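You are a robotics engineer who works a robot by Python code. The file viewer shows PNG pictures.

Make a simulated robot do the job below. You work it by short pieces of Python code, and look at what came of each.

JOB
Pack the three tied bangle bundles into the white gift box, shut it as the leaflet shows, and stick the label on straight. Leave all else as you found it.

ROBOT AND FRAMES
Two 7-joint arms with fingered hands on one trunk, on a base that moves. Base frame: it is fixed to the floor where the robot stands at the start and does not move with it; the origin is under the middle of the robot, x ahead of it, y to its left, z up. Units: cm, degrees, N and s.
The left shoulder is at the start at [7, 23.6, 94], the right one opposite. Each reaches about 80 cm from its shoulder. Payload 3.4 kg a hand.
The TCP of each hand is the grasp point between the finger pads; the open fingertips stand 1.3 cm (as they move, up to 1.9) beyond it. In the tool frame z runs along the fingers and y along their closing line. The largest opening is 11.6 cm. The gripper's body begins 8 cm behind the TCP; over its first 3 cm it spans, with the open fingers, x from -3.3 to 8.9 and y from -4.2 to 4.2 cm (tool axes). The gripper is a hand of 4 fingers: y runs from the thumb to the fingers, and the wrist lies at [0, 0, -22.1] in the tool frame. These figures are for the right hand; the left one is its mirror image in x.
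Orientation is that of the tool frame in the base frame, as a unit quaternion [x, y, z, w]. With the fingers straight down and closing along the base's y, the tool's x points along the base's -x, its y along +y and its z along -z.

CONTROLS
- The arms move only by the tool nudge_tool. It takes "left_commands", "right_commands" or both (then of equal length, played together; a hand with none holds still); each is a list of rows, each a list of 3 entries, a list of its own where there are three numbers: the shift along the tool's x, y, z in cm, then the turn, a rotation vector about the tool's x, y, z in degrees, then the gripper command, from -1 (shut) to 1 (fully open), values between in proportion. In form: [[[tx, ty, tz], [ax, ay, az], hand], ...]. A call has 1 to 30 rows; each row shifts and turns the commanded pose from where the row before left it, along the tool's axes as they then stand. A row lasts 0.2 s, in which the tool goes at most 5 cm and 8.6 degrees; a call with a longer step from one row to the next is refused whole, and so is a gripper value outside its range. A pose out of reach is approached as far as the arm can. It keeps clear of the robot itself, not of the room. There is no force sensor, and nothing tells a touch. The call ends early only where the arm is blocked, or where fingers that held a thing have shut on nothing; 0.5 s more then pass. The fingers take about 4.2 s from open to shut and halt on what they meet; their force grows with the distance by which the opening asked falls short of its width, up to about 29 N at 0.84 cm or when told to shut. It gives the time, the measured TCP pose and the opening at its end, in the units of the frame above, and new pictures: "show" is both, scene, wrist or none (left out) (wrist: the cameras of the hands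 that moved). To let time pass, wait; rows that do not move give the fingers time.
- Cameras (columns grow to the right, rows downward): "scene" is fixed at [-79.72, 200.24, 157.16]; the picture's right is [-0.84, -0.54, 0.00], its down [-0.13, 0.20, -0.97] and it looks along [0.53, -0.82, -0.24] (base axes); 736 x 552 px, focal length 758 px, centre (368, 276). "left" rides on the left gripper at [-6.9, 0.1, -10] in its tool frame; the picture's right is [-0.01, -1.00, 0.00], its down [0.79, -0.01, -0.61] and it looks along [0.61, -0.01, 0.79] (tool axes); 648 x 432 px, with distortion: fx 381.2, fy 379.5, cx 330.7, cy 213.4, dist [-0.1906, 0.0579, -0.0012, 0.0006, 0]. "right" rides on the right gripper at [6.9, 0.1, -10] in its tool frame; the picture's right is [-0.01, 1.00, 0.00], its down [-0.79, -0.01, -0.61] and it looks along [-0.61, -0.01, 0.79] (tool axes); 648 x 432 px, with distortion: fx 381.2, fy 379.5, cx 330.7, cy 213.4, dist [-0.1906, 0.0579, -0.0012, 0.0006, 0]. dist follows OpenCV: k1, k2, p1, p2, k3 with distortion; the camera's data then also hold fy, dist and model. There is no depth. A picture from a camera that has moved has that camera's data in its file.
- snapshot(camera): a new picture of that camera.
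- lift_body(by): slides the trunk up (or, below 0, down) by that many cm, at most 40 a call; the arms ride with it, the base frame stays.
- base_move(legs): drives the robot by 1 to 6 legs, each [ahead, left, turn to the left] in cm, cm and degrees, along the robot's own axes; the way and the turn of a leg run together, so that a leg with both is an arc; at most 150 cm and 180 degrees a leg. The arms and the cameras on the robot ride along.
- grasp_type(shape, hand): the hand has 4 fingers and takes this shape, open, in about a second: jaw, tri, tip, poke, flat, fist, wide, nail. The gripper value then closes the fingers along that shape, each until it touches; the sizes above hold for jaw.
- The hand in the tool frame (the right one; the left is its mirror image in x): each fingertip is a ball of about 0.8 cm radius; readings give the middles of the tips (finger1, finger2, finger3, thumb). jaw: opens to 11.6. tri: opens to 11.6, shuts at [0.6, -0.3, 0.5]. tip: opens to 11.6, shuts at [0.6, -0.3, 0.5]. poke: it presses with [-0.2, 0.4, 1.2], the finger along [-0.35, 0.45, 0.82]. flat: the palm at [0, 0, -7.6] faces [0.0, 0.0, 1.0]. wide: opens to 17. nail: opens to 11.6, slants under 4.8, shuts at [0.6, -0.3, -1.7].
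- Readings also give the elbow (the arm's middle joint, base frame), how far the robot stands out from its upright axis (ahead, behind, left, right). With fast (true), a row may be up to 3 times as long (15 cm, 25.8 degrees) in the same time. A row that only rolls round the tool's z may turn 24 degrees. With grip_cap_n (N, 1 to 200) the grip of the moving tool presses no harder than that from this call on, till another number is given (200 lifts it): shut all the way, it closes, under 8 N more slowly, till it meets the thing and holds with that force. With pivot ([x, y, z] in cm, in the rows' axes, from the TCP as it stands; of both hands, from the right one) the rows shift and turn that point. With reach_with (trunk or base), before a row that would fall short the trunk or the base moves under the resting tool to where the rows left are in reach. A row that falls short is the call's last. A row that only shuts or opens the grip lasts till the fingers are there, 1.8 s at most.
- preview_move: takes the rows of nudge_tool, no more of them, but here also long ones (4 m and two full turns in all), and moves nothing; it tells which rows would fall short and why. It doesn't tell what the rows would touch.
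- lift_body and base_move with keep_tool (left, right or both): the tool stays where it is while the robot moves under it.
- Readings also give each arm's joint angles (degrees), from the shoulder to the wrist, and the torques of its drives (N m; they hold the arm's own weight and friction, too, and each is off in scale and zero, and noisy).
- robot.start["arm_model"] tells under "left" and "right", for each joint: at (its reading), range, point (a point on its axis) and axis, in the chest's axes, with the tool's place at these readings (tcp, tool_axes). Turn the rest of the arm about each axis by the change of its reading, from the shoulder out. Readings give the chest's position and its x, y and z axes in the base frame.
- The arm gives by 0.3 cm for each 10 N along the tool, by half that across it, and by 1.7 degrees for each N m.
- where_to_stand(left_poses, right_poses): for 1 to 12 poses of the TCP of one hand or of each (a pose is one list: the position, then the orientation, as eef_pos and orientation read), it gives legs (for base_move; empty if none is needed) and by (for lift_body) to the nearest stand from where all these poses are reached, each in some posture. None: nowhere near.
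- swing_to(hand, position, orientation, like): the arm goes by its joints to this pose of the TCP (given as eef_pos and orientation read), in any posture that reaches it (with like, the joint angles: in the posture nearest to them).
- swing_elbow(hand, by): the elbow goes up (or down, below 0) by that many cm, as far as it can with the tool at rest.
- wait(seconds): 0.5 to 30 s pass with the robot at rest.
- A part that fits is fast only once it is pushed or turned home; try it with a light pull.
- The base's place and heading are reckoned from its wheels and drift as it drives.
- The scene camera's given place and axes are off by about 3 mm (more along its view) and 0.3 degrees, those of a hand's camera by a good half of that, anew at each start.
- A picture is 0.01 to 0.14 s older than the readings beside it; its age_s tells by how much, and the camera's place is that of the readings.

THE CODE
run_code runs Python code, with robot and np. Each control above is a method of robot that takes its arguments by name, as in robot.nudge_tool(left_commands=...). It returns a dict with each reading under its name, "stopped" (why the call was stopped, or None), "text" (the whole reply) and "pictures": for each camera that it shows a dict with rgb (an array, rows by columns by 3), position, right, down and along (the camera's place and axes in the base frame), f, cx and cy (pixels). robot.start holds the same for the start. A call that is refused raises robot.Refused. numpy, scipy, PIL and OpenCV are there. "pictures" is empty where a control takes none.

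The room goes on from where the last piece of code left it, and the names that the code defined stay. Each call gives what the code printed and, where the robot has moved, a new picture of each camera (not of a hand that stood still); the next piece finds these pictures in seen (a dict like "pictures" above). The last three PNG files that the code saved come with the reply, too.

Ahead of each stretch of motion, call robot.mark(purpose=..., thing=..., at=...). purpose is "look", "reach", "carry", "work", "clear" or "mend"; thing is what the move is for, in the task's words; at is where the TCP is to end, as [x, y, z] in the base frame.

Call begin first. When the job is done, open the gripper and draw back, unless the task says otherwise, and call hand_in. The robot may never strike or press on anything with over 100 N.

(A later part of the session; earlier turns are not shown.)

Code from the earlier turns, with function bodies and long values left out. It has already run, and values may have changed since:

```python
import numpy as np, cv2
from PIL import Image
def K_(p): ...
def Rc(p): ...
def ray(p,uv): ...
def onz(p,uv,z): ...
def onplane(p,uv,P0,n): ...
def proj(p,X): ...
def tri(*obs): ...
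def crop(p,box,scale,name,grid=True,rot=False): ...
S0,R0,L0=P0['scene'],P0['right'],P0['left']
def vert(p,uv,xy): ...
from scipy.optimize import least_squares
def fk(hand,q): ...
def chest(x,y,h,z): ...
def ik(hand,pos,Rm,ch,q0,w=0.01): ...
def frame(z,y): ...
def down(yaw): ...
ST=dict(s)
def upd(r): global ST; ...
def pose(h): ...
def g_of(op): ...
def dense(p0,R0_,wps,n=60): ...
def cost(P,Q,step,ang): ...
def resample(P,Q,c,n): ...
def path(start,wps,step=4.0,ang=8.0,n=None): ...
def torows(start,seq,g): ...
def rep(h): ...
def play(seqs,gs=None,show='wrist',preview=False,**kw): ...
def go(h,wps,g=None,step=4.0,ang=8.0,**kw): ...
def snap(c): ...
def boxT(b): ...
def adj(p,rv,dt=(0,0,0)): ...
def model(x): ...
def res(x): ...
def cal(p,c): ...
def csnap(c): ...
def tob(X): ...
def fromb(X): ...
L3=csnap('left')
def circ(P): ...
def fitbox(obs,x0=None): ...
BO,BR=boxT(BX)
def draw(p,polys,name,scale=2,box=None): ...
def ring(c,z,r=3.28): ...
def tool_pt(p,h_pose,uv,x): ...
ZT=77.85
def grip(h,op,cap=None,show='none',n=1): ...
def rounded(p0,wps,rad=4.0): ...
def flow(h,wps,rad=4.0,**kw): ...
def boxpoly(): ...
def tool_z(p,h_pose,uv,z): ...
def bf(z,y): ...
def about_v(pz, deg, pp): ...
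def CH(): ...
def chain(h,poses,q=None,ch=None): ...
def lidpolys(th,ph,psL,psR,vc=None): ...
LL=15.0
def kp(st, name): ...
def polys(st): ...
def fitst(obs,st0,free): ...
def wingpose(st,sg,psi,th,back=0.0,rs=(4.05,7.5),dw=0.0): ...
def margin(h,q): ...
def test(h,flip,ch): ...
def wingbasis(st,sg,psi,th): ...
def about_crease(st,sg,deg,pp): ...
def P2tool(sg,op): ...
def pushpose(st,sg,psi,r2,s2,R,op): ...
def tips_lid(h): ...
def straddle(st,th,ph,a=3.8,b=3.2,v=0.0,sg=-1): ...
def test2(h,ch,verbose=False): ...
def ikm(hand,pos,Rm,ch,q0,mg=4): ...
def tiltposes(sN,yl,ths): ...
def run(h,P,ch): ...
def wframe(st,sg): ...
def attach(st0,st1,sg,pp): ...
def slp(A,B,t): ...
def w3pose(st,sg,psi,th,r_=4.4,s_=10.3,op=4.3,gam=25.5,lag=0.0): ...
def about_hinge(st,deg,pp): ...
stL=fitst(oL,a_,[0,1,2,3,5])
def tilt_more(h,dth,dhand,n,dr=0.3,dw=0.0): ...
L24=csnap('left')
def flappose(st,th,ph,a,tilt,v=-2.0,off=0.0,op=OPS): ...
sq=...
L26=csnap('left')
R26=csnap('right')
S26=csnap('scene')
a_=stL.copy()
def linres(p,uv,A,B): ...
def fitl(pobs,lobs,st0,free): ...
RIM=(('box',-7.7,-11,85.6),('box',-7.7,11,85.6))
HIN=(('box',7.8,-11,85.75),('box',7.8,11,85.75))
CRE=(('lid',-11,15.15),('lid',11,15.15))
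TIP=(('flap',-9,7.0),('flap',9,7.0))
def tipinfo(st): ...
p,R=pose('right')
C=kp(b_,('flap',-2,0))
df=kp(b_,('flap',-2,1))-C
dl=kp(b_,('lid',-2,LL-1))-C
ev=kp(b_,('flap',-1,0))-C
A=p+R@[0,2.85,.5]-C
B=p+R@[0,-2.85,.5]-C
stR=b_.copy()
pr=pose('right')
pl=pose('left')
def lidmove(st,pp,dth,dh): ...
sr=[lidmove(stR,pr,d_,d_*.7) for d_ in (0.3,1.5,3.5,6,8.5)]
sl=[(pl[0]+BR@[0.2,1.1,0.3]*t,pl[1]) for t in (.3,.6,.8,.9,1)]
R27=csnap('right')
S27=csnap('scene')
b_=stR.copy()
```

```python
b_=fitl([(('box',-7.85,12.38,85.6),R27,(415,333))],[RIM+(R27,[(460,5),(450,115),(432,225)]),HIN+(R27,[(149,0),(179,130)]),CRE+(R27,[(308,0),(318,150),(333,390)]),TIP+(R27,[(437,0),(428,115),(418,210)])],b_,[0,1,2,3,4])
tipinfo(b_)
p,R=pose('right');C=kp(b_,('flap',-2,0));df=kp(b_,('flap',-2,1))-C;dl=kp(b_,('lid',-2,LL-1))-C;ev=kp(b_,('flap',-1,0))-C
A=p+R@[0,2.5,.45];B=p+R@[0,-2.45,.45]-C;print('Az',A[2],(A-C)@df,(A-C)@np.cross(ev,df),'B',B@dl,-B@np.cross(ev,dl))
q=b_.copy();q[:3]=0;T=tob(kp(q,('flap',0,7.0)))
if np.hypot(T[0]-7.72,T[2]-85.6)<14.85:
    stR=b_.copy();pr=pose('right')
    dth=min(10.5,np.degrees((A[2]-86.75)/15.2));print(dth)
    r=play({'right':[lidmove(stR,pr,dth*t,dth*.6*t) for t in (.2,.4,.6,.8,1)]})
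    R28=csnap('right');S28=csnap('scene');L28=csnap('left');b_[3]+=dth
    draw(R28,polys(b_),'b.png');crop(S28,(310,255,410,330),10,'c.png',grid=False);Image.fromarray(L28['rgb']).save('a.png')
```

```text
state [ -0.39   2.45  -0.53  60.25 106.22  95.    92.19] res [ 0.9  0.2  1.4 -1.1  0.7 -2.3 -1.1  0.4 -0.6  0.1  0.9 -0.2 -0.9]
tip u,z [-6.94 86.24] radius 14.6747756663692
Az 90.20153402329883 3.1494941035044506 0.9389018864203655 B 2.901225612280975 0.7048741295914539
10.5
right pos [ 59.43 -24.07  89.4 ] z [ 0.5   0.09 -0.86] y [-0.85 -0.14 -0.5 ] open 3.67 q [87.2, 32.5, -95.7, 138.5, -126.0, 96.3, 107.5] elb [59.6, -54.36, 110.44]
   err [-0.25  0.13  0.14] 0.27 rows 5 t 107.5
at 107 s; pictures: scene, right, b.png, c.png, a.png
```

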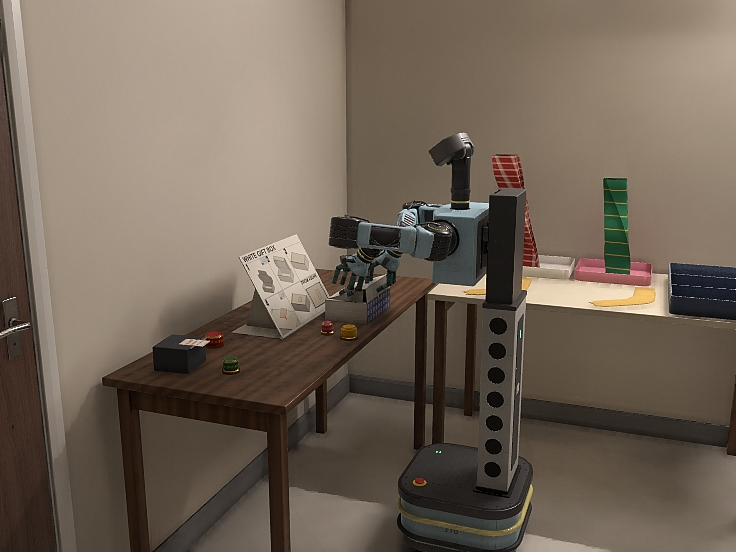

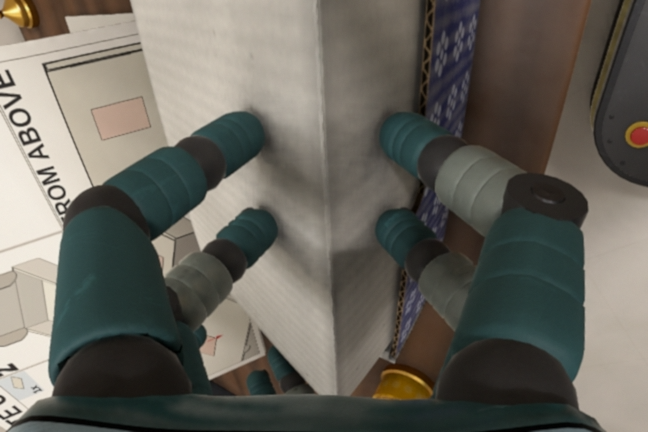

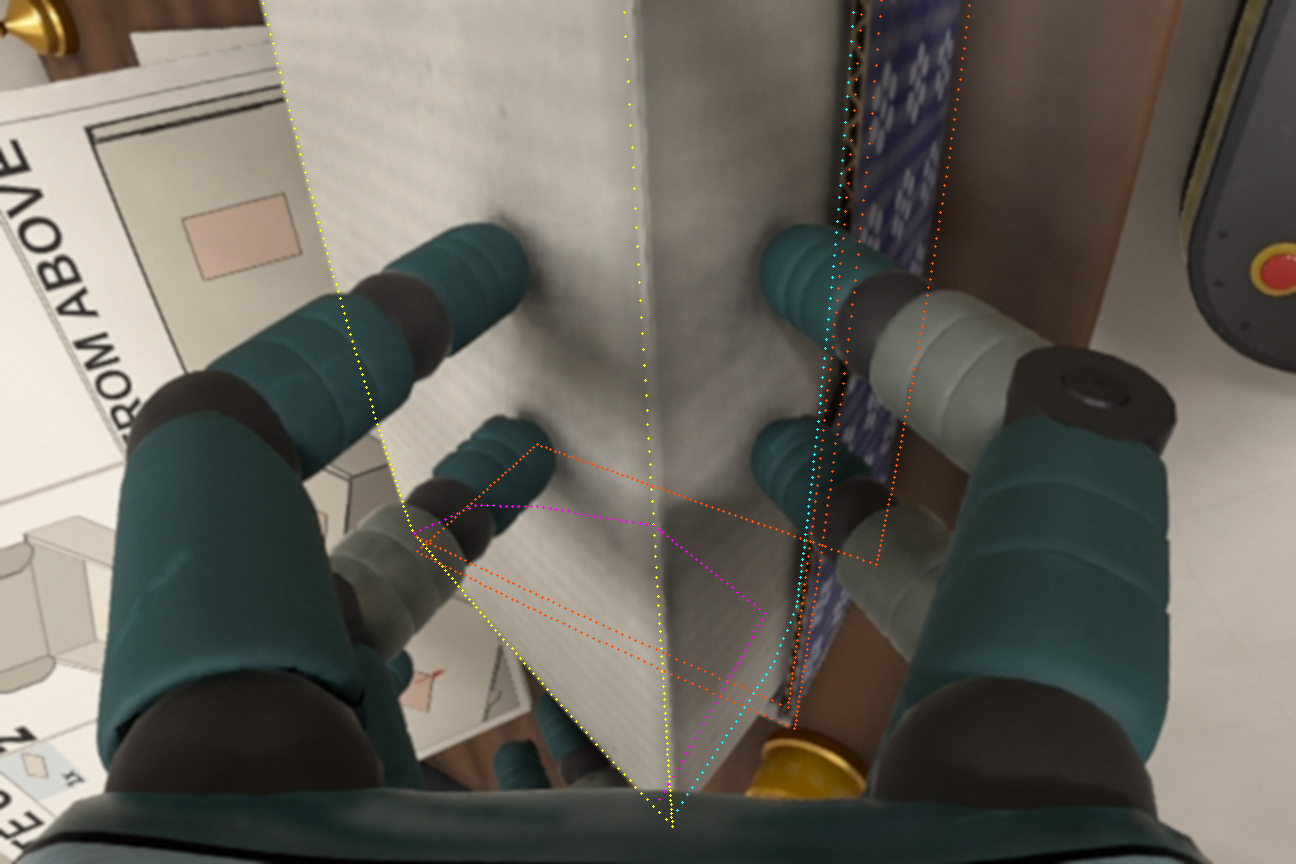

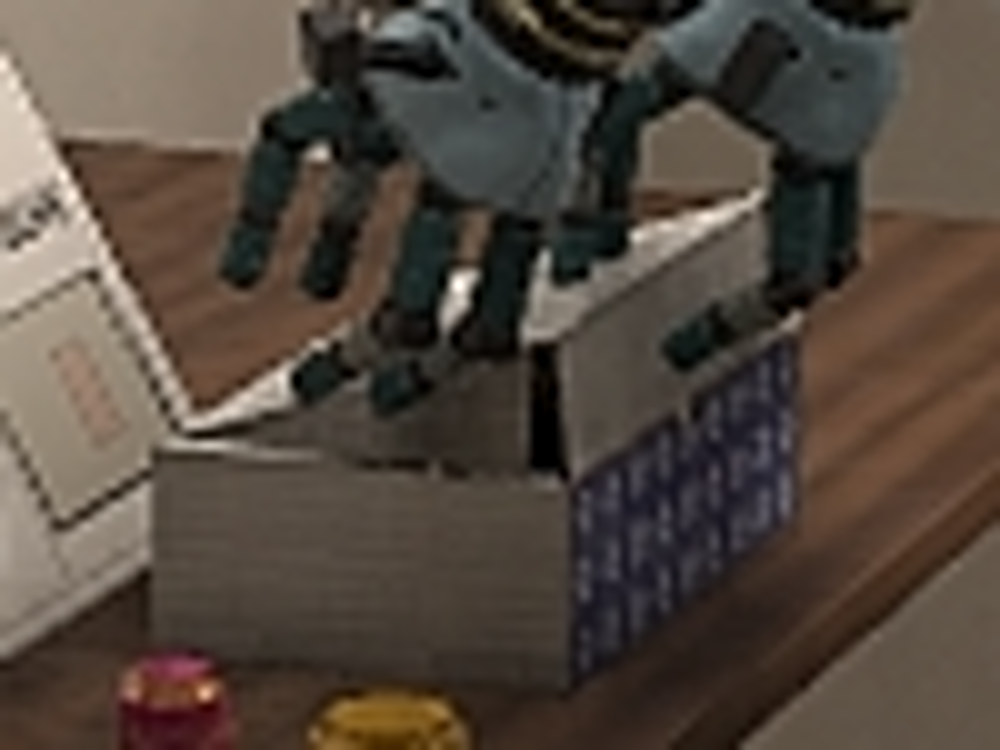

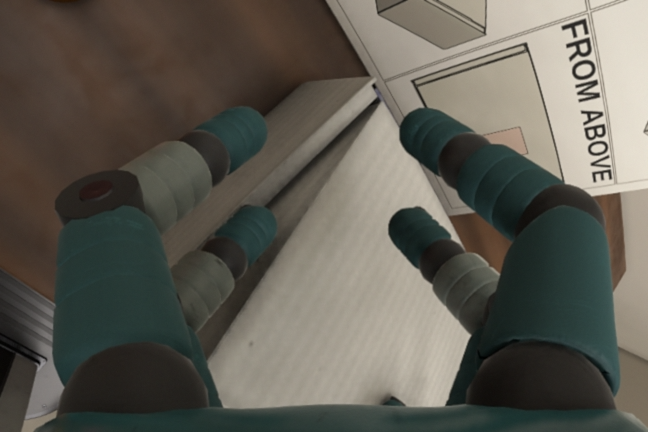

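```python
Sc=cal(S0,'scene')
for n,a,b in [('near right',(431,347.8),(210,340)),('near left',(477.5,344),(203,346.5)),('far right',(423.5,384),(185,338)),('far left',(465,380.5),(178.5,343.5))]:
    X,e=tri((L3,a),(Sc,b));print(n,tob(X),e)
Bc=onz(L3,(391,315.5),ZT);print('block',tob(Bc),tob(onz(L3,(481,309),ZT)),tob(vert(L3,(398,364.5),Bc)))
zt=vert(L3,(398,364.5),Bc)[2]
for a in [(431,347.8),(477.5,344),(423.5,384),(465,380.5),(406.5,365.5),(406.5,361)]: print(tob(onz(L3,a,zt+.1)))
def fwd(pitch,yaw=0.0,roll=1):
    p,y=np.radians(pitch),np.radians(yaw)
    z=np.array([np.cos(p)*np.cos(y),np.cos(p)*np.sin(y),-np.sin(p)]);return bf(z,[0,0,-roll])
PK=fromb([21,70.3,85.3]);PL=fromb([-3.5,2.3,88.7])
for roll in (1,-1):
  for zc in (112,104,96):
    c,Rch=CH();ch=(np.r_[c[:2],zc],Rch)
    for nm,P,R in [('pick',PK,fwd(5,0,roll)),('place',PL,fwd(25,0,roll))]:
        for q0 in ([60,60,-70,40,0,40,0],[80,40,-90,110,-150,80,100],[80,40,-90,110,20,-80,-60]):
            q,e,pts=ikm('left',P,R,ch,np.array(q0,float),3)
            print(roll,zc,nm,q.round(),round(e,1),tob(pts[3]).round())
```

```text
near right [21.13 67.33 85.16] [0.17, 0.17]
near left [20.36 72.43 85.06] [0.35, 0.35]
far right [29.11 68.33 85.19] [0.24, 0.24]
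far left [28.01 73.32 85.32] [0.35, 0.35]
block [25.22 64.46 77.85] [23.8  76.19 77.85] [25.22 64.45 84.98]
[21.57 67.46 85.08]
[20.96 72.65 85.08]
[29.84 68.52 85.08]
[29.21 73.77 85.08]
[25.28 65.45 85.08]
[24.29 65.25 85.08]
1 112 pick [  50.   47.  -50.   12.    5.   44. -120.] 0.1 [-20.  50. 100.]
1 112 pick [  53.   49.  -81.   13. -144.  -45.   56.] 0.2 [-20.  50. 100.]
1 112 pick [  63.   47. -144.   14.  -85.  -50.   52.] 0.2 [-20.  50. 101.]
1 112 place [  49.    7.  -94.  118.  -18. -112.  -93.] 0.0 [-16.  31.  94.]
1 112 place [  83.   -2. -114.  118. -161.  112.  122.] 0.0 [ -9.  28. 108.]
1 112 place [  49.    7.  -94.  118.  -18. -112.  -93.] 0.0 [-16.  31.  94.]
1 104 pick [  33.   62.  -29.   47.  -13.   27. -103.] 0.0 [-26.  55.  94.]
1 104 pick [  55.   70.  -74.   47. -147.  -28.   55.] 0.0 [-26.  56.  98.]
1 104 pick [  93.   64. -144.   47. -100.  -40.   41.] 0.0 [-23.  55. 102.]
1 104 place [ 116.   -7. -112.  124.   50. -100.  -44.] 0.0 [-12.  25. 115.]
1 104 place [  98.   -1. -105.  124. -145.  112.  122.] 0.0 [ -9.  28. 107.]
1 104 place [  98.   -1. -105.  124.   35. -112.  -58.] 0.0 [ -9.  28. 107.]
1 96 pick [ 40.  73. -37.  58. -17.  21. -88.] 0.0 [-28.  57.  90.]
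1 96 pick [  72.   78.  -84.   58. -159.  -21.   69.] 0.0 [-28.  57.  94.]
1 96 pick [  66.   78.  -77.   58.   17.   21. -109.] 0.0 [-28.  57.  93.]
1 96 place [ 115.    1.  -97.  125. -128.  107.  121.] 0.0 [-11.  29. 107.]
1 96 place [ 108.    2.  -94.  125. -133.  112.  117.] 0.0 [-10.  29. 104.]
1 96 place [ 108.    2.  -94.  125.   47. -112.  -63.] 0.0 [-10.  29. 104.]
-1 112 pick [ 51.  48. -62.  12.  17.  44.  59.] 0.1 [-20.  50. 100.]
-1 112 pick [ 46.  41.  13.  13. -61.  47.  68.] 0.1 [-20.  50. 100.]
-1 112 pick [ 54.  50. -83.  14.  38.  44.  56.] 0.2 [-20.  50. 100.]
-1 112 place [  16.    3.  -74.  118.  134.   96. -119.] 0.0 [-28.  30.  86.]
-1 112 place [-29. -20. -54. 118. -74. -56.  38.] 0.0 [-47.  20.  89.]
-1 112 place [  28.    6.  -81.  118.  -37. -103.   69.] 0.0 [-23.  31.  88.]
-1 104 pick [ 53.  69. -71.  47.  30.  28.  56.] 0.0 [-26.  56.  97.]
-1 104 pick [ 32.  40.  24.  47. -85.  42. 101.] 0.0 [-23.  50.  88.]
-1 104 pick [ 66.  70. -93.  47.  46.  31.  49.] 0.0 [-25.  56.  99.]
-1 104 place [  22.   -5.  -71.  124.  136.  106. -131.] 0.0 [-25.  26.  79.]
-1 104 place [-13. -20. -62. 124. -67. -78.  31.] 0.0 [-40.  20.  79.]
-1 104 place [  32.   -2.  -75.  124.  -35. -112.   57.] 0.0 [-21.  28.  81.]
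-1 96 pick [ 68.  78. -80.  58.  19.  21.  70.] 0.0 [-28.  57.  93.]
-1 96 pick [ 30.  49.  15.  58. -86.  39. 120.] 0.0 [-25.  52.  82.]
-1 96 pick [  88.   77. -107.   58.   35.   23.   61.] 0.0 [-28.  57.  95.]
-1 96 place [  20.  -20.  -64.  125.  -52. -108.   31.] 0.0 [-27.  19.  73.]
-1 96 place [  -4.   -8.  -15.  141. -161.   69.  169.] 22.4 [-36.  27.  69.]
-1 96 place [  25.  -17.  -65.  125.  -47. -112.   35.] 0.0 [-24.  21.  74.]
at 107 s; pictures: none, as the robot has not moved
```

```python
print('jar top',tob(tri((L3,(469.5,272.5)),(Sc,(230,358)))[0]))
pr=pose('right');Bt=np.array([0,-2.5,.45]);B0=pr[0]+pr[1]@Bt
O=kp(stR,('lid',-2,0));rad=np.linalg.norm(B0-O);dth=np.degrees(np.arcsin((B0[2]-O[2])/rad)-np.arcsin((86.3-O[2])/rad));print(tob(B0),rad,dth)
sr=[]
for t in [.1,.22,.35,.48,.61,.73,.84,.92,.97,1,1,1]:
    R1=about_hinge(stR,-33*min(1,t*1.25),pr)[1];sr.append((about_hinge(stR,dth*t,(B0,R1))[0]-R1@Bt,R1))
print([tob(p+R@[0,2.5,.45])[[0,2]].round(1).tolist() for p,R in sr])
pl=pose('left')
tgt=(fromb([4,47,96]),fwd(35,0))
sl=path(pl,rounded(pl,[(pl[0]+BR@[0,3.5,4],slp(pl[1],tgt[1],.1)),tgt],3),n=len(sr))
robot.mark(purpose='work',thing='gift box lid',at=sr[-1][0].round(1).tolist())
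r=play({'left':sl,'right':sr},{'left':g_of(2.4)})
R29=csnap('right');S29=csnap('scene')
b_[3]=90;b_[4]=90
draw(R29,polys(b_),'b.png');crop(S29,(310,255,410,330),10,'c.png',grid=False);print(ST['right_fingertips'],tob(pose('right')[0]+pose('right')[1]@Bt))
```

```text
jar top [12.91 70.15 81.62]
[-3.95  0.98 90.27] 12.205876994274334 19.22330156831401
[[-8.6, 87.7], [-8.9, 87.6], [-9.2, 87.6], [-9.5, 87.5], [-9.6, 87.4], [-9.7, 87.4], [-9.8, 87.2], [-9.8, 86.9], [-9.8, 86.7], [-9.9, 86.5], [-9.9, 86.5], [-9.9, 86.5]]
left pos [62.37  1.1  95.17] z [ 0.66  0.1  -0.74] y [-0.74  0.24 -0.63] open 2.33 q [108.1, 65.0, -108.5, 144.1, -129.2, 74.6, 63.3] elb [32.72, 25.29, 115.37]
   err [  2.06 -21.89  -0.83] 26.0 rows 12 t 109.6
right pos [ 58.64 -24.26  87.92] z [ 0.09  0.01 -1.  ] y [-0.98 -0.16 -0.09] open 3.39 q [83.7, 34.1, -87.7, 123.9, -100.3, 92.1, 91.4] elb [59.55, -54.88, 109.25]
   err [0.19 0.   1.05] 7.8 rows 12 t 109.6
[[1.96, 2.39, 0.34], [-1.81, 2.35, 0.44], [-1.91, -2.35, 0.4], [1.8, -2.38, 0.39]] [-4.62  0.94 87.69]
at 110 s; pictures: scene, right, left, b.png, c.png
```

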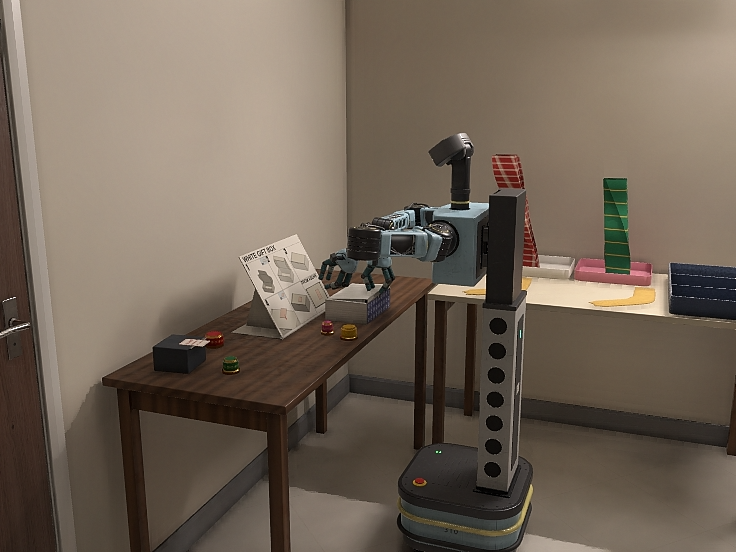

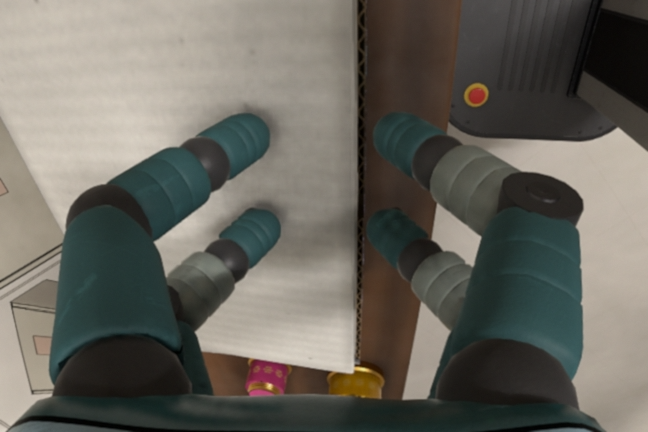

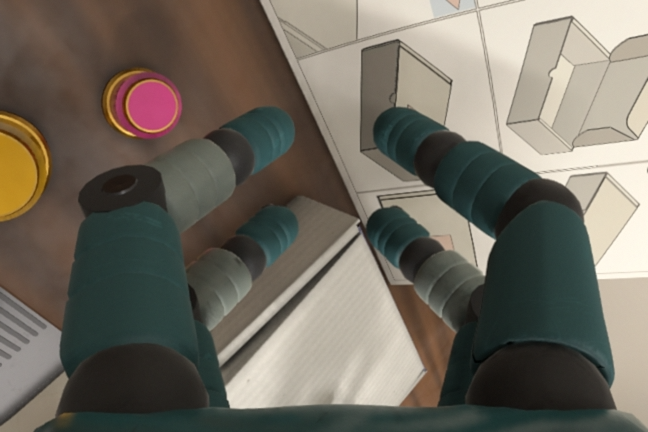

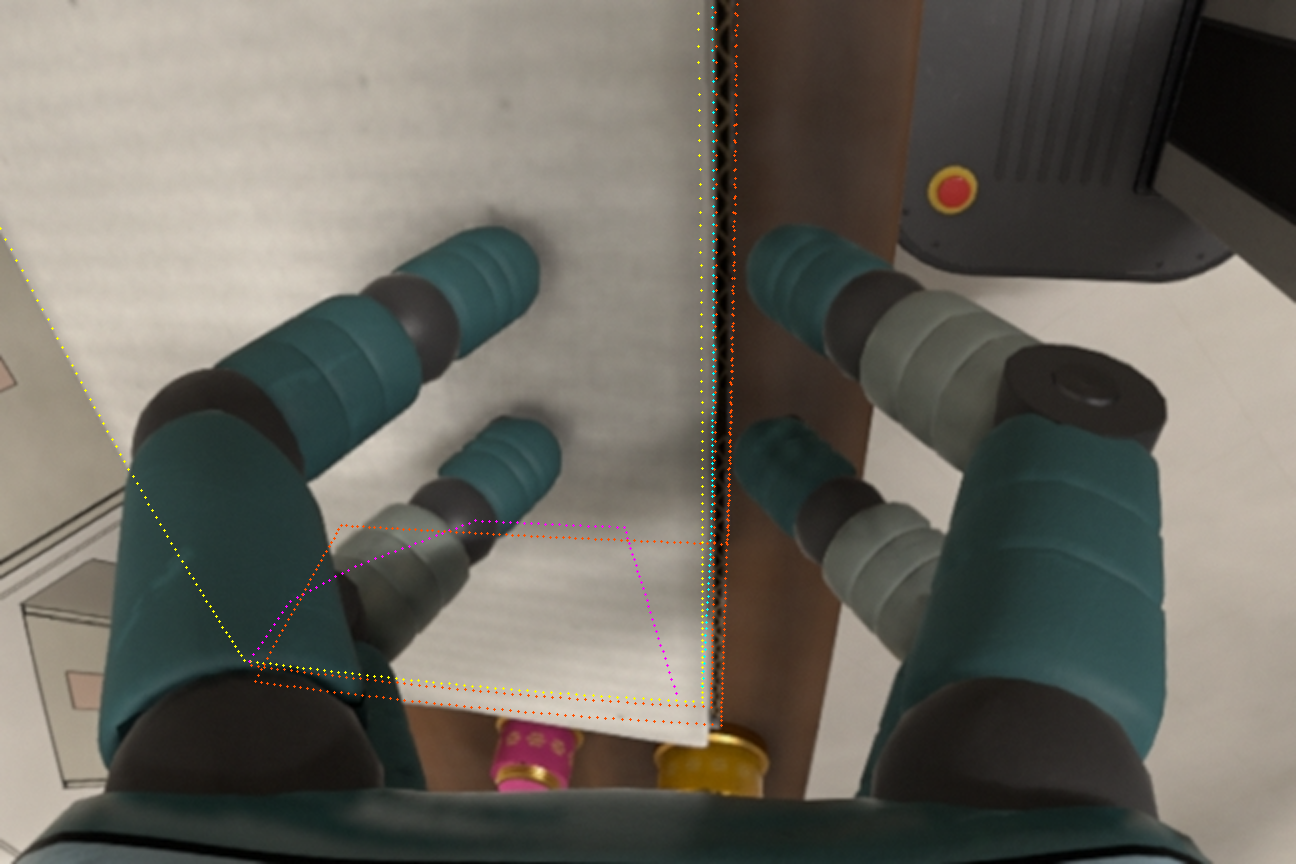

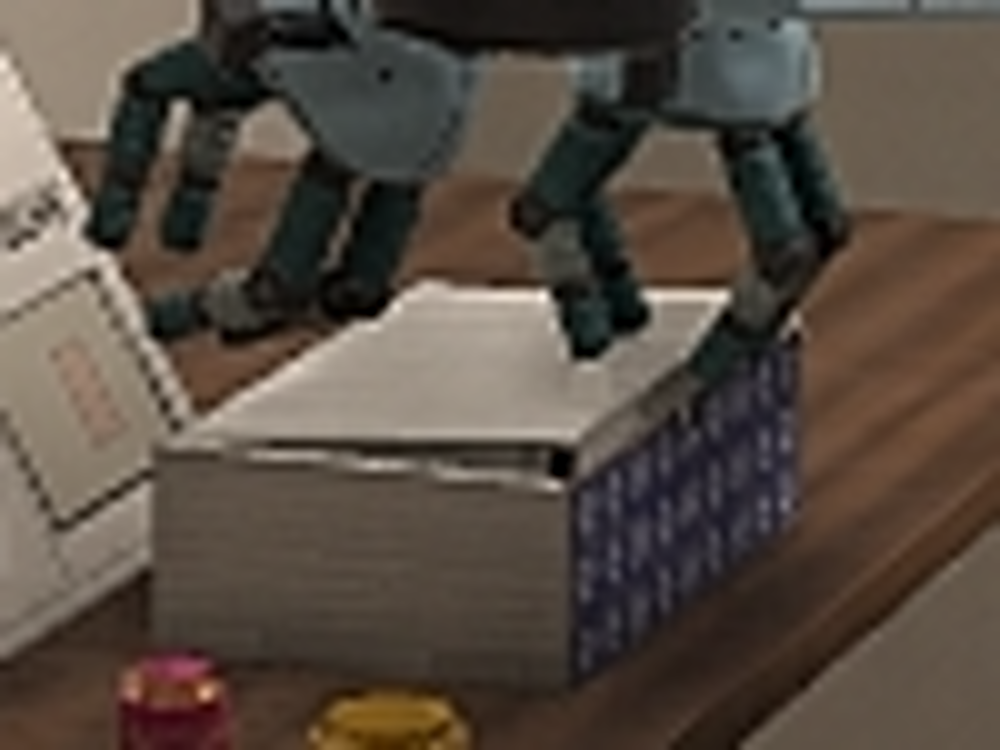

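```python
pr=pose('right');B0=pr[0]+pr[1]@Bt;Rv=sr[-1][1];Bend=fromb([-4.8,0.94,86.25])
sr=[]
for t in [.25,.5,.7,.85,.95,1,1,1,1,1]:
    R1=slp(pr[1],Rv,min(1,t*1.3));sr.append((B0+(Bend-B0)*t-R1@Bt,R1))
pl=pose('left')
LY=7.3
pre=(fromb([12.5,68.8,92.5]),fwd(26,LY))
sl=path(pl,rounded(pl,[(fromb([6,42,96]),fwd(48,0)),pre],5),n=len(sr))
chain('left',sl)
pv=play({'left':sl,'right':sr},preview=True)
if 'every row is in reach' in pv['text']:
    r=play({'left':sl,'right':sr})
    R30=csnap('right');S30=csnap('scene');L30=csnap('left')
    draw(R30,polys(b_),'b.png');crop(S30,(310,255,410,330),10,'c.png',grid=False);print(ST['right_fingertips'],tob(pose('right')[0]+pose('right')[1]@Bt))
```

```text
left [ 2.75 29.51 95.39] [ 108.   74. -109.  142. -128.   70.   59.] 0.0 elb [-26.  57. 114.] wr [-12.  30. 112.]
   left [ 3.89 33.88 95.6 ] [ 109.   82. -109.  140. -126.   66.   54.] 0.0 elb [-30.  58. 113.] wr [-11.  34. 112.]
   left [ 5.02 38.25 95.8 ] [ 109.   89. -108.  135. -122.   63.   50.] 0.0 elb [-33.  59. 112.] wr [-10.  38. 112.]
   left [ 6.14 42.63 95.75] [ 109.   93. -109.  131. -121.   58.   45.] 0.0 elb [-35.  59. 111.] wr [ -9.  43. 112.]
   left [ 7.21 47.   95.35] [ 108.   97. -109.  126. -121.   52.   40.] 0.0 elb [-37.  59. 111.] wr [ -9.  47. 111.]
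   left [ 8.27 51.36 94.78] [ 107.  100. -111.  121. -121.   44.   35.] 0.0 elb [-38.  59. 110.] wr [ -9.  51. 109.]
   left [ 9.33 55.72 94.21] [ 106.  101. -112.  114. -120.   36.   30.] 0.0 elb [-38.  59. 110.] wr [ -8.  54. 107.]
   left [10.39 60.08 93.64] [ 106.  101. -114.  106. -116.   28.   24.] 0.0 elb [-38.  59. 110.] wr [ -8.  58. 106.]
   left [11.44 64.44 93.07] [ 104.   99. -116.   96. -107.   19.   15.] 0.0 elb [-37.  59. 110.] wr [ -8.  62. 104.]
   left [12.5 68.8 92.5] [ 106.   95. -122.   86.  -83.   11.   -8.] 0.01 elb [-36.  59. 110.] wr [ -7.  66. 102.]
10 rows; every row is in reach
left fingertips at the last pose, as now bent (base frame): [[63.3, 47.6, 90.3], [64.6, 44.0, 90.3], [66.1, 44.5, 93.9], [65.0, 48.2, 93.8]]
right fingertips at the last pose, as now bent (base frame): [[56.6, -26.6, 86.5], [56.0, -22.8, 86.4], [60.7, -22.0, 86.2], [61.3, -25.7, 86.2]]
left pos [64.3  46.16 92.27] z [ 0.85  0.29 -0.44] y [-0.42 -0.14 -0.9 ] open 2.38 q [98.9, 94.7, -115.4, 85.0, -76.9, 9.7, -13.2] elb [19.08, 26.49, 110.91]
   err [ 0.05  0.1  -0.23] 0.28 rows 10 t 112.3
right pos [ 58.69 -24.11  86.94] z [-0.03 -0.02 -1.  ] y [-0.99 -0.16  0.04] open 3.37 q [81.8, 33.3, -87.2, 117.9, -94.8, 92.4, 86.2] elb [59.36, -54.72, 108.83]
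   err [0.18 0.18 0.12] 0.59 rows 10 t 112.3
[[1.92, 2.6, 0.46], [-1.94, 2.47, 0.44], [-1.92, -2.52, 0.45], [1.8, -2.48, 0.47]] [-4.59  1.09 86.4 ]
at 112 s; pictures: scene, right, left, b.png, c.png
```

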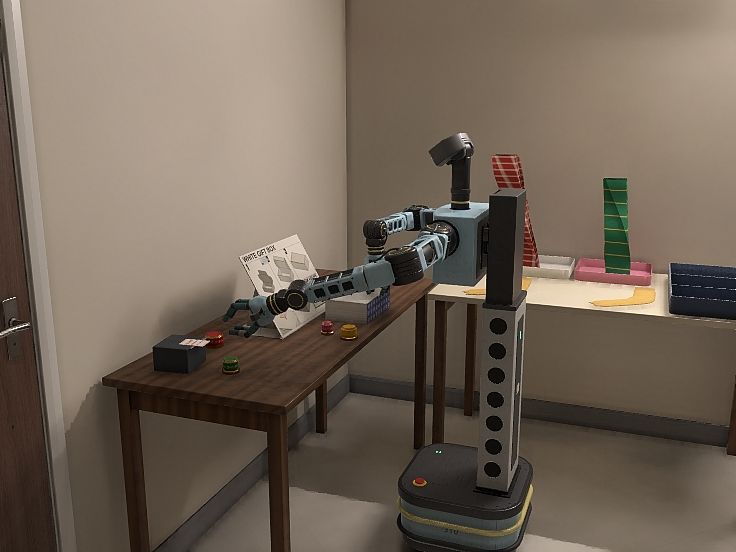

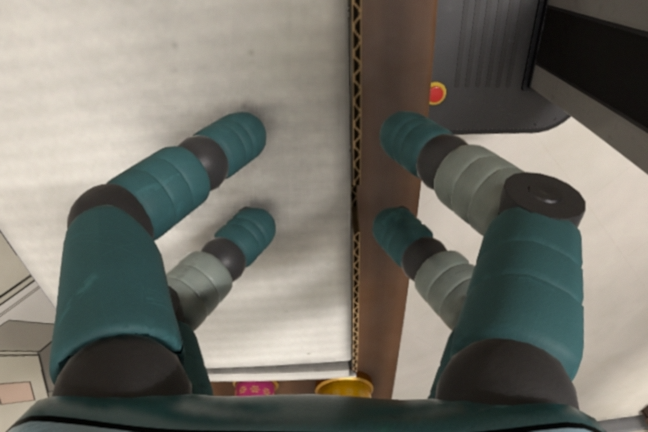

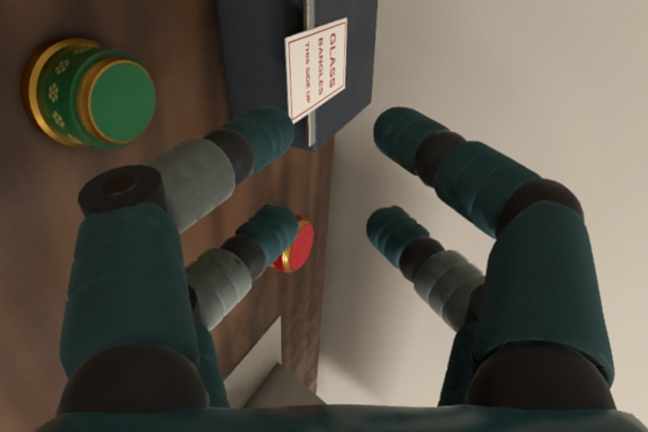

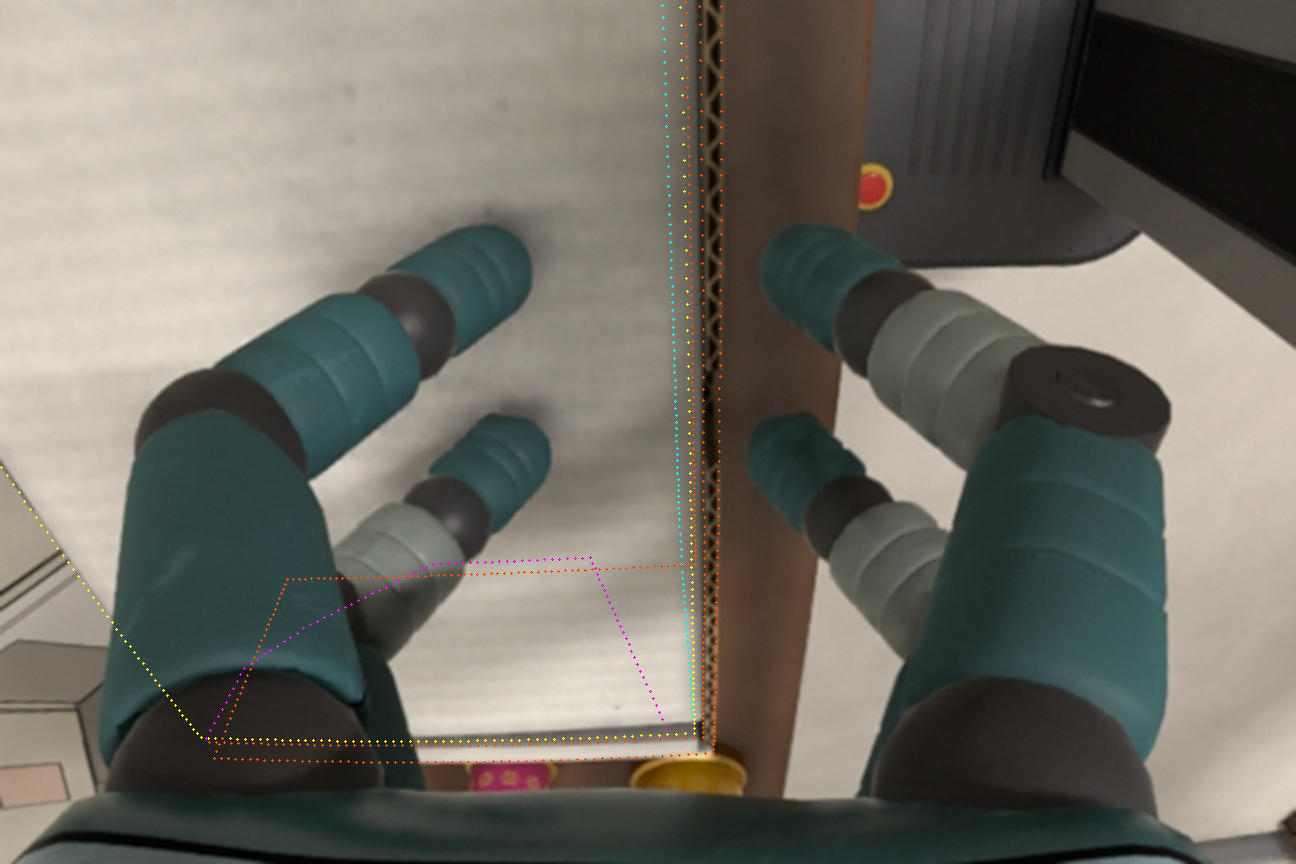

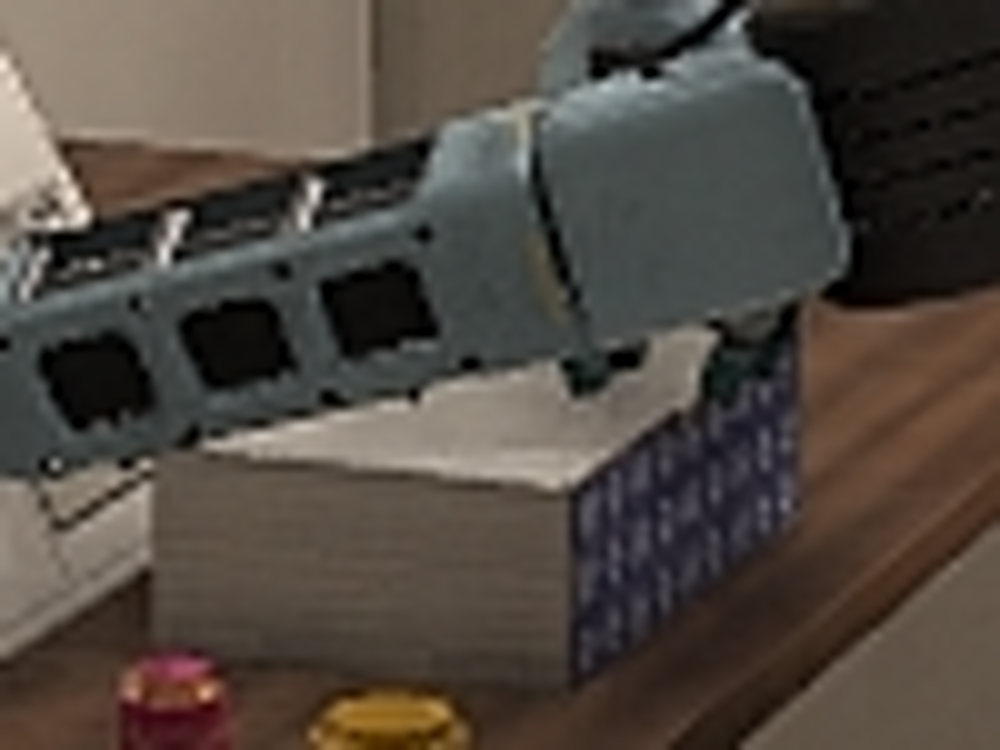

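```python
crop(L30,(265,0,385,160),8,'a.png');crop(R26,(30,30,190,200),6,'b.png');crop(L24,(390,10,580,200),6,'c.png')
```

```text
at 112 s; pictures: a.png, b.png, c.png
```

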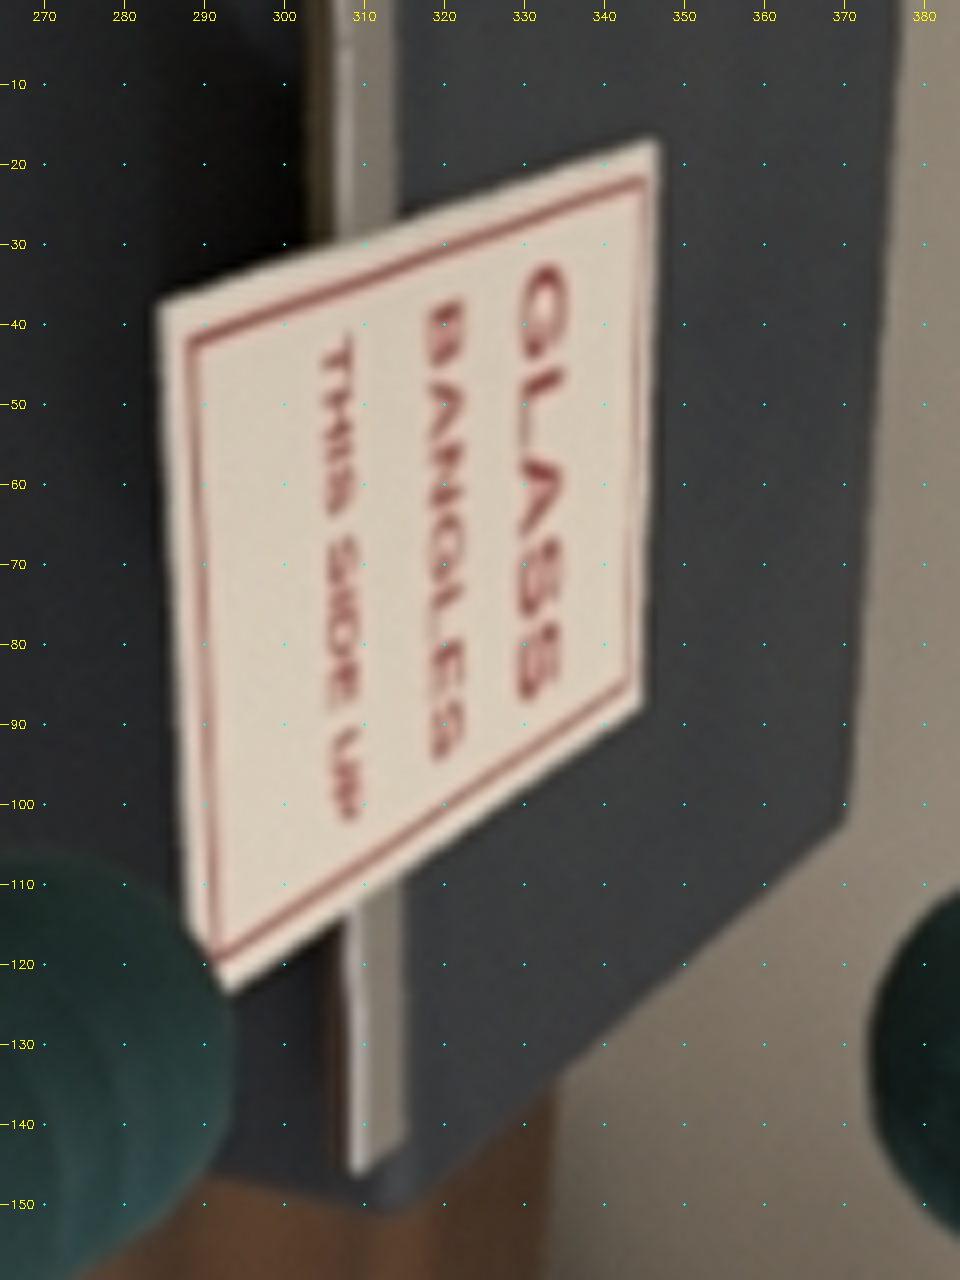

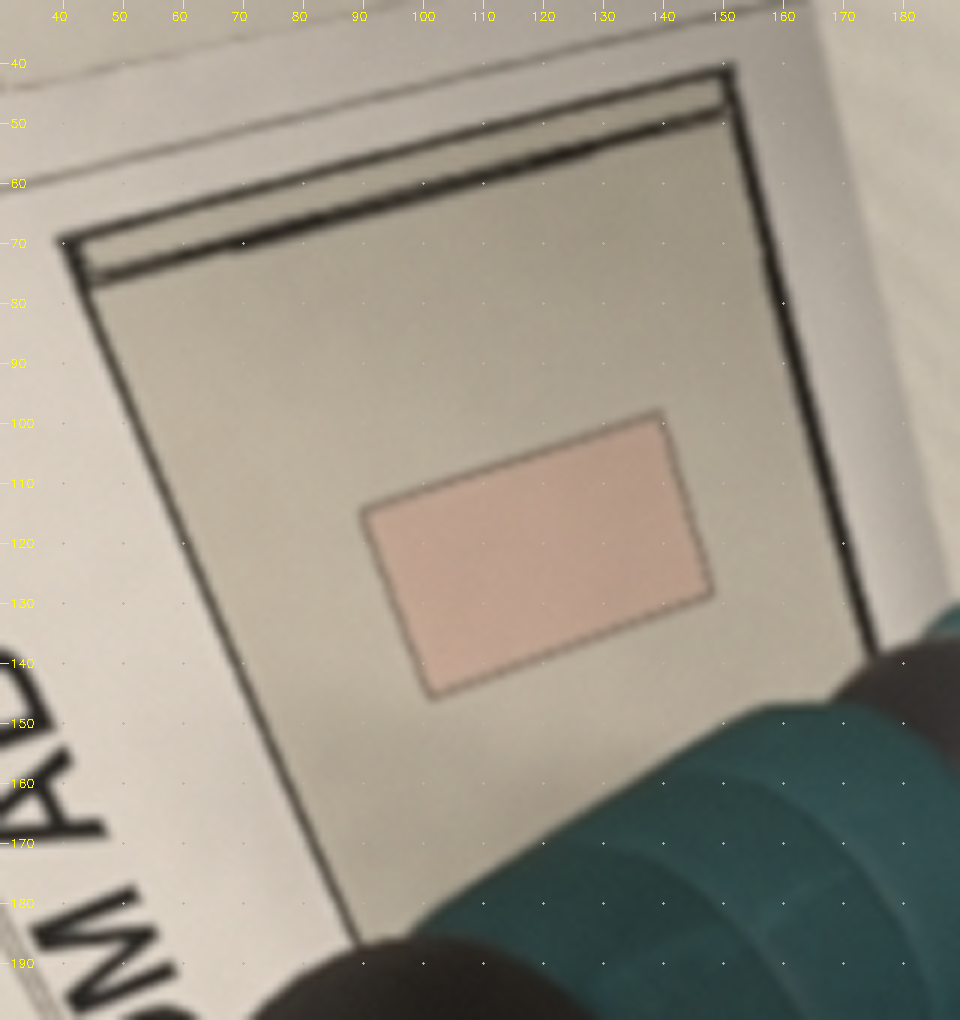

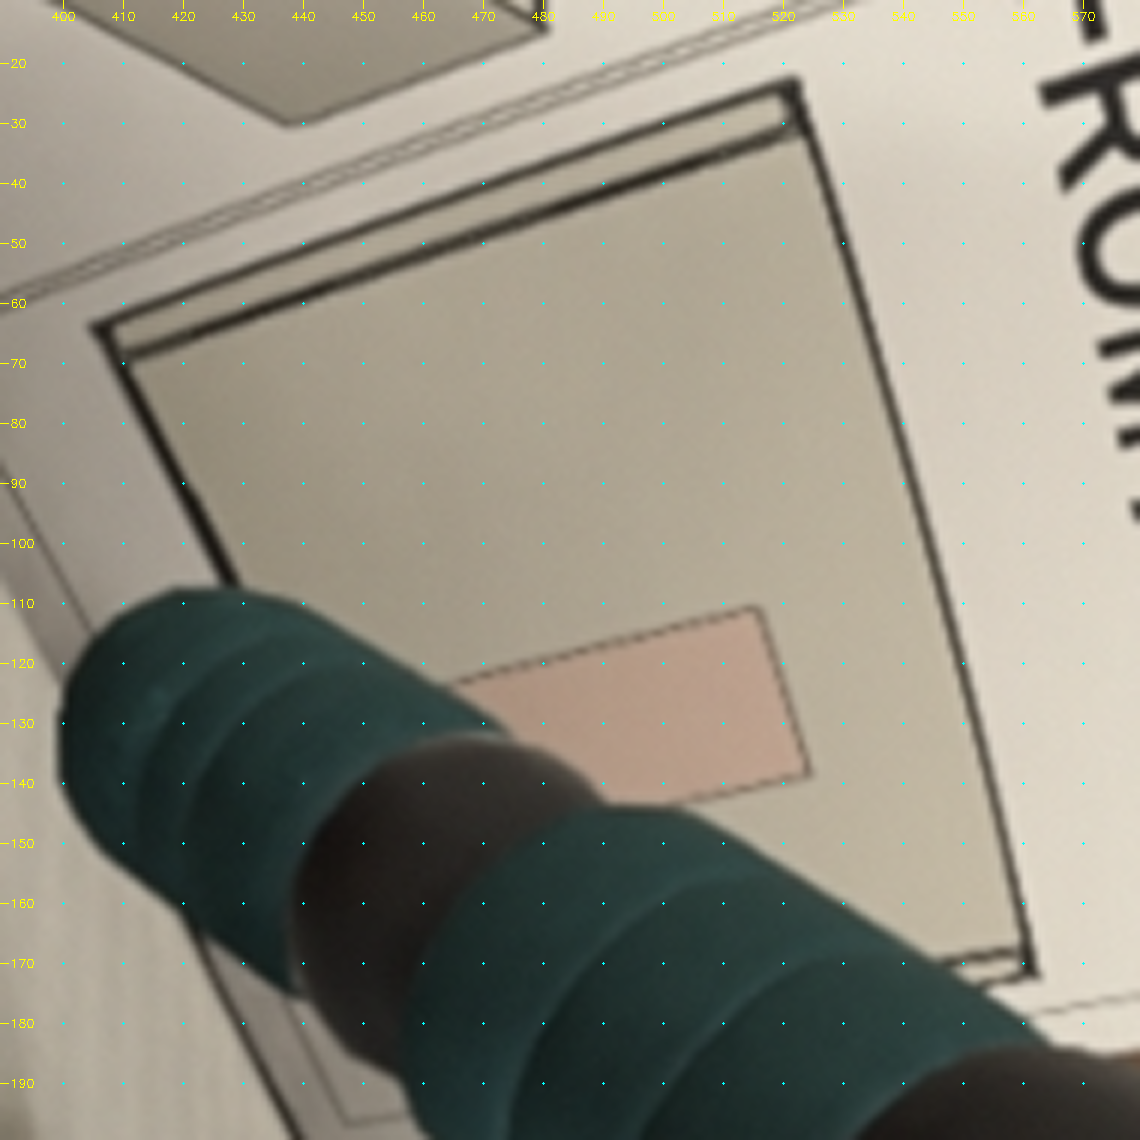

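```python
LAB=[]
for n,a,b in [('near right',(431,347.8),(288.3,126.5)),('near left',(477.5,344),(283.8,37.3)),('far left',(465,380.5),(347,16.5)),('far right',(423.5,384),(344.8,88.3))]:
    X,e=tri((L3,a),(L30,b));print(n,tob(X),e);LAB.append(X)
LAB=np.array(LAB);print('sides',np.linalg.norm(LAB-np.roll(LAB,1,0),axis=1))
print('strip',tob(tri((L3,(406.5,361)),(L30,(309.5,146.5)))[0]),'jar',tob(tri((L3,(469.5,272.5)),(L30,(123,101)))[0]))
Q=[tri((L24,(562,172)),(R26,(39.5,69.3))),tri((L24,(516,110.5)),(R26,(101.5,146))),tri((L24,(524.5,138.5)),(R26,(89.5,114.5)))]
for X,e in Q: print(tob(X),e)
# leaflet plane: foot line on the table + triangulated points
PP=np.array([q[0] for q in Q]+[fromb([12.3,39.75,77.85]),fromb([12.1,9.26,77.85])]);c0=PP.mean(0);nL=np.linalg.svd(PP-c0)[2][2];print(nL@BR,(PP-c0)@nL)
ex=np.cross([0,0,1.],nL);ex/=np.linalg.norm(ex);ex*=-np.sign(ex@BR[:,1]);ey=np.cross(nL,ex);ey*=np.sign(ey[2])
def lf(p,u): X=onplane(p,u,c0,nL)-c0;return np.array([X@ex,X@ey])
for nm,p,U in [('L24',L24,[(405,63.8),(522.3,22.5),(562,172),(516,110.5),(524.5,138.5)]),('R26',R26,[(39.5,69.3),(151.3,40.7),(89.5,114.5),(139.3,98),(148.3,128.3),(101.5,146)])]:
    print(nm,[lf(p,u).round(2).tolist() for u in U])
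def rect(p,w=(-16,4),hh=(-8,10),sc=40):
    xs=np.arange(w[0],w[1],1/sc);ys=np.arange(hh[1],hh[0],-1/sc);G=c0+xs[None,:,None]*ex+ys[:,None,None]*ey
    uv=proj(p,G.reshape(-1,3)).reshape(len(ys),len(xs),2).astype(np.float32);return cv2.remap(p['rgb'],uv[...,0],uv[...,1],cv2.INTER_CUBIC)
Image.fromarray(np.hstack([rect(L24,(-2,14)),rect(R26,(-2,14))])).save('a.png')
```

```text
near right [21.22 67.31 85.43] [0.1, 0.1]
near left [20.48 72.38 85.5 ] [0.09, 0.09]
far left [28.2  73.32 85.67] [0.05, 0.05]
far right [28.96 68.24 85.6 ] [0.05, 0.05]
sides [7.79 5.12 7.78 5.14]
strip [23.99 65.16 85.4 ] jar [13.13 70.15 81.81]
[16.77 -1.62 87.48] [0.01, 0.01]
[15.86  4.66 85.79] [0.01, 0.01]
[15.85  2.18 85.78] [0.02, 0.02]
[ 0.9  -0.01 -0.44] [ 0.07 -0.05 -0.04  0.01  0.01]
L24 [[0.55, -2.81], [0.33, 5.11], [12.39, 5.07], [6.21, 3.12], [8.69, 3.09]]
R26 [[12.46, 5.09], [12.36, -2.72], [8.65, 3.14], [8.58, -0.69], [6.09, -0.69], [6.16, 3.13]]
at 112 s; pictures: a.png
```

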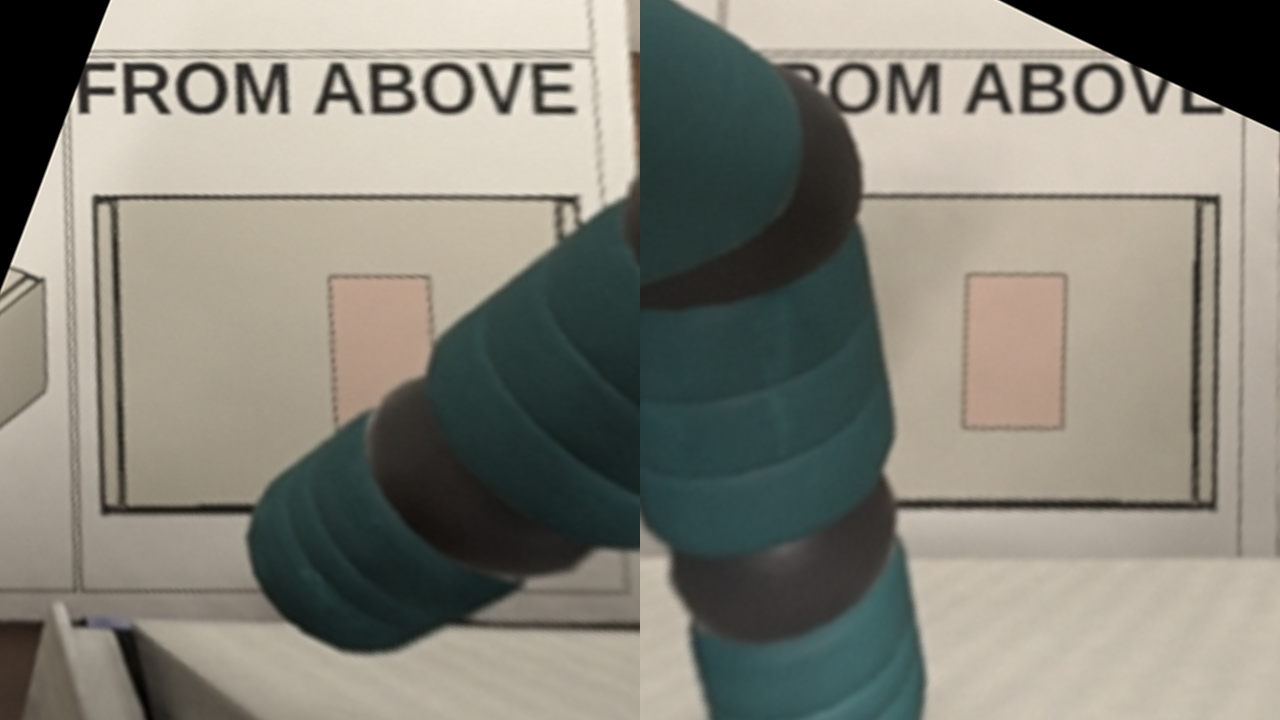

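```python
LY=7.5
Ne=(LAB[0]+LAB[1])/2;ld=BR@[np.cos(np.radians(LY)),np.sin(np.radians(LY)),0]
Rg=fwd(15,LY);G=Ne+1.25*ld;Pg=G-0.5*Rg[:,2]
pl=pose('left');pr=pose('right')
a1=(Pg-3.2*ld+[0,0,1.0],fwd(17,LY))
sl=path(pl,[a1],n=5)+path(a1,[(Pg-1.8*ld+[0,0,.15],Rg),(Pg,Rg)],n=4)
RH=bf([0,0,-1],[-1,0,0])
sr=path(pr,rounded(pr,[(pr[0]+[0,0,4],None),(fromb([0,-8,97]),RH)],2),n=9)
robot.mark(purpose='reach',thing='label',at=Pg.round(1).tolist())
pv=play({'left':sl,'right':sr},preview=True)
if 'every row is in reach' in pv['text']:
    r=play({'left':sl,'right':sr},{'left':g_of(1.8)})
    R31=csnap('right');S31=csnap('scene');L31=csnap('left')
    draw(L31,[np.r_[LAB,LAB[:1]]],'a.png');draw(R31,polys(b_),'b.png');crop(S31,(160,290,290,390),8,'c.png',grid=False)
```

```text
9 rows; every row is in reach
left fingertips at the last pose, as now bent (base frame): [[72.3, 50.6, 83.5], [73.6, 47.0, 83.5], [74.5, 47.3, 87.4], [73.3, 50.9, 87.4]]
right fingertips at the last pose, as now bent (base frame): [[65.3, -34.2, 96.3], [64.6, -30.5, 96.3], [69.6, -29.5, 96.2], [70.3, -33.1, 96.2]]
left pos [72.8  49.   86.04] z [ 0.91  0.32 -0.27] y [-0.26 -0.08 -0.96] open 1.75 q [36.2, 61.1, -41.5, 47.6, -15.0, 13.1, -95.4] elb [30.25, 23.97, 101.18]
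   err [-0.15 -0.01  0.44] 0.73 rows 9 t 116.7
right pos [ 67.35 -31.85  96.73] z [-0.01  0.   -1.  ] y [-0.98 -0.2   0.01] open 3.33 q [89.9, 45.4, -77.8, 109.7, -85.3, 101.7, 64.6] elb [57.57, -59.96, 112.55]
   err [-0.11 -0.16 -0.27] 0.75 rows 9 t 116.7
at 117 s; pictures: scene, right, left, a.png, b.png, c.png
```

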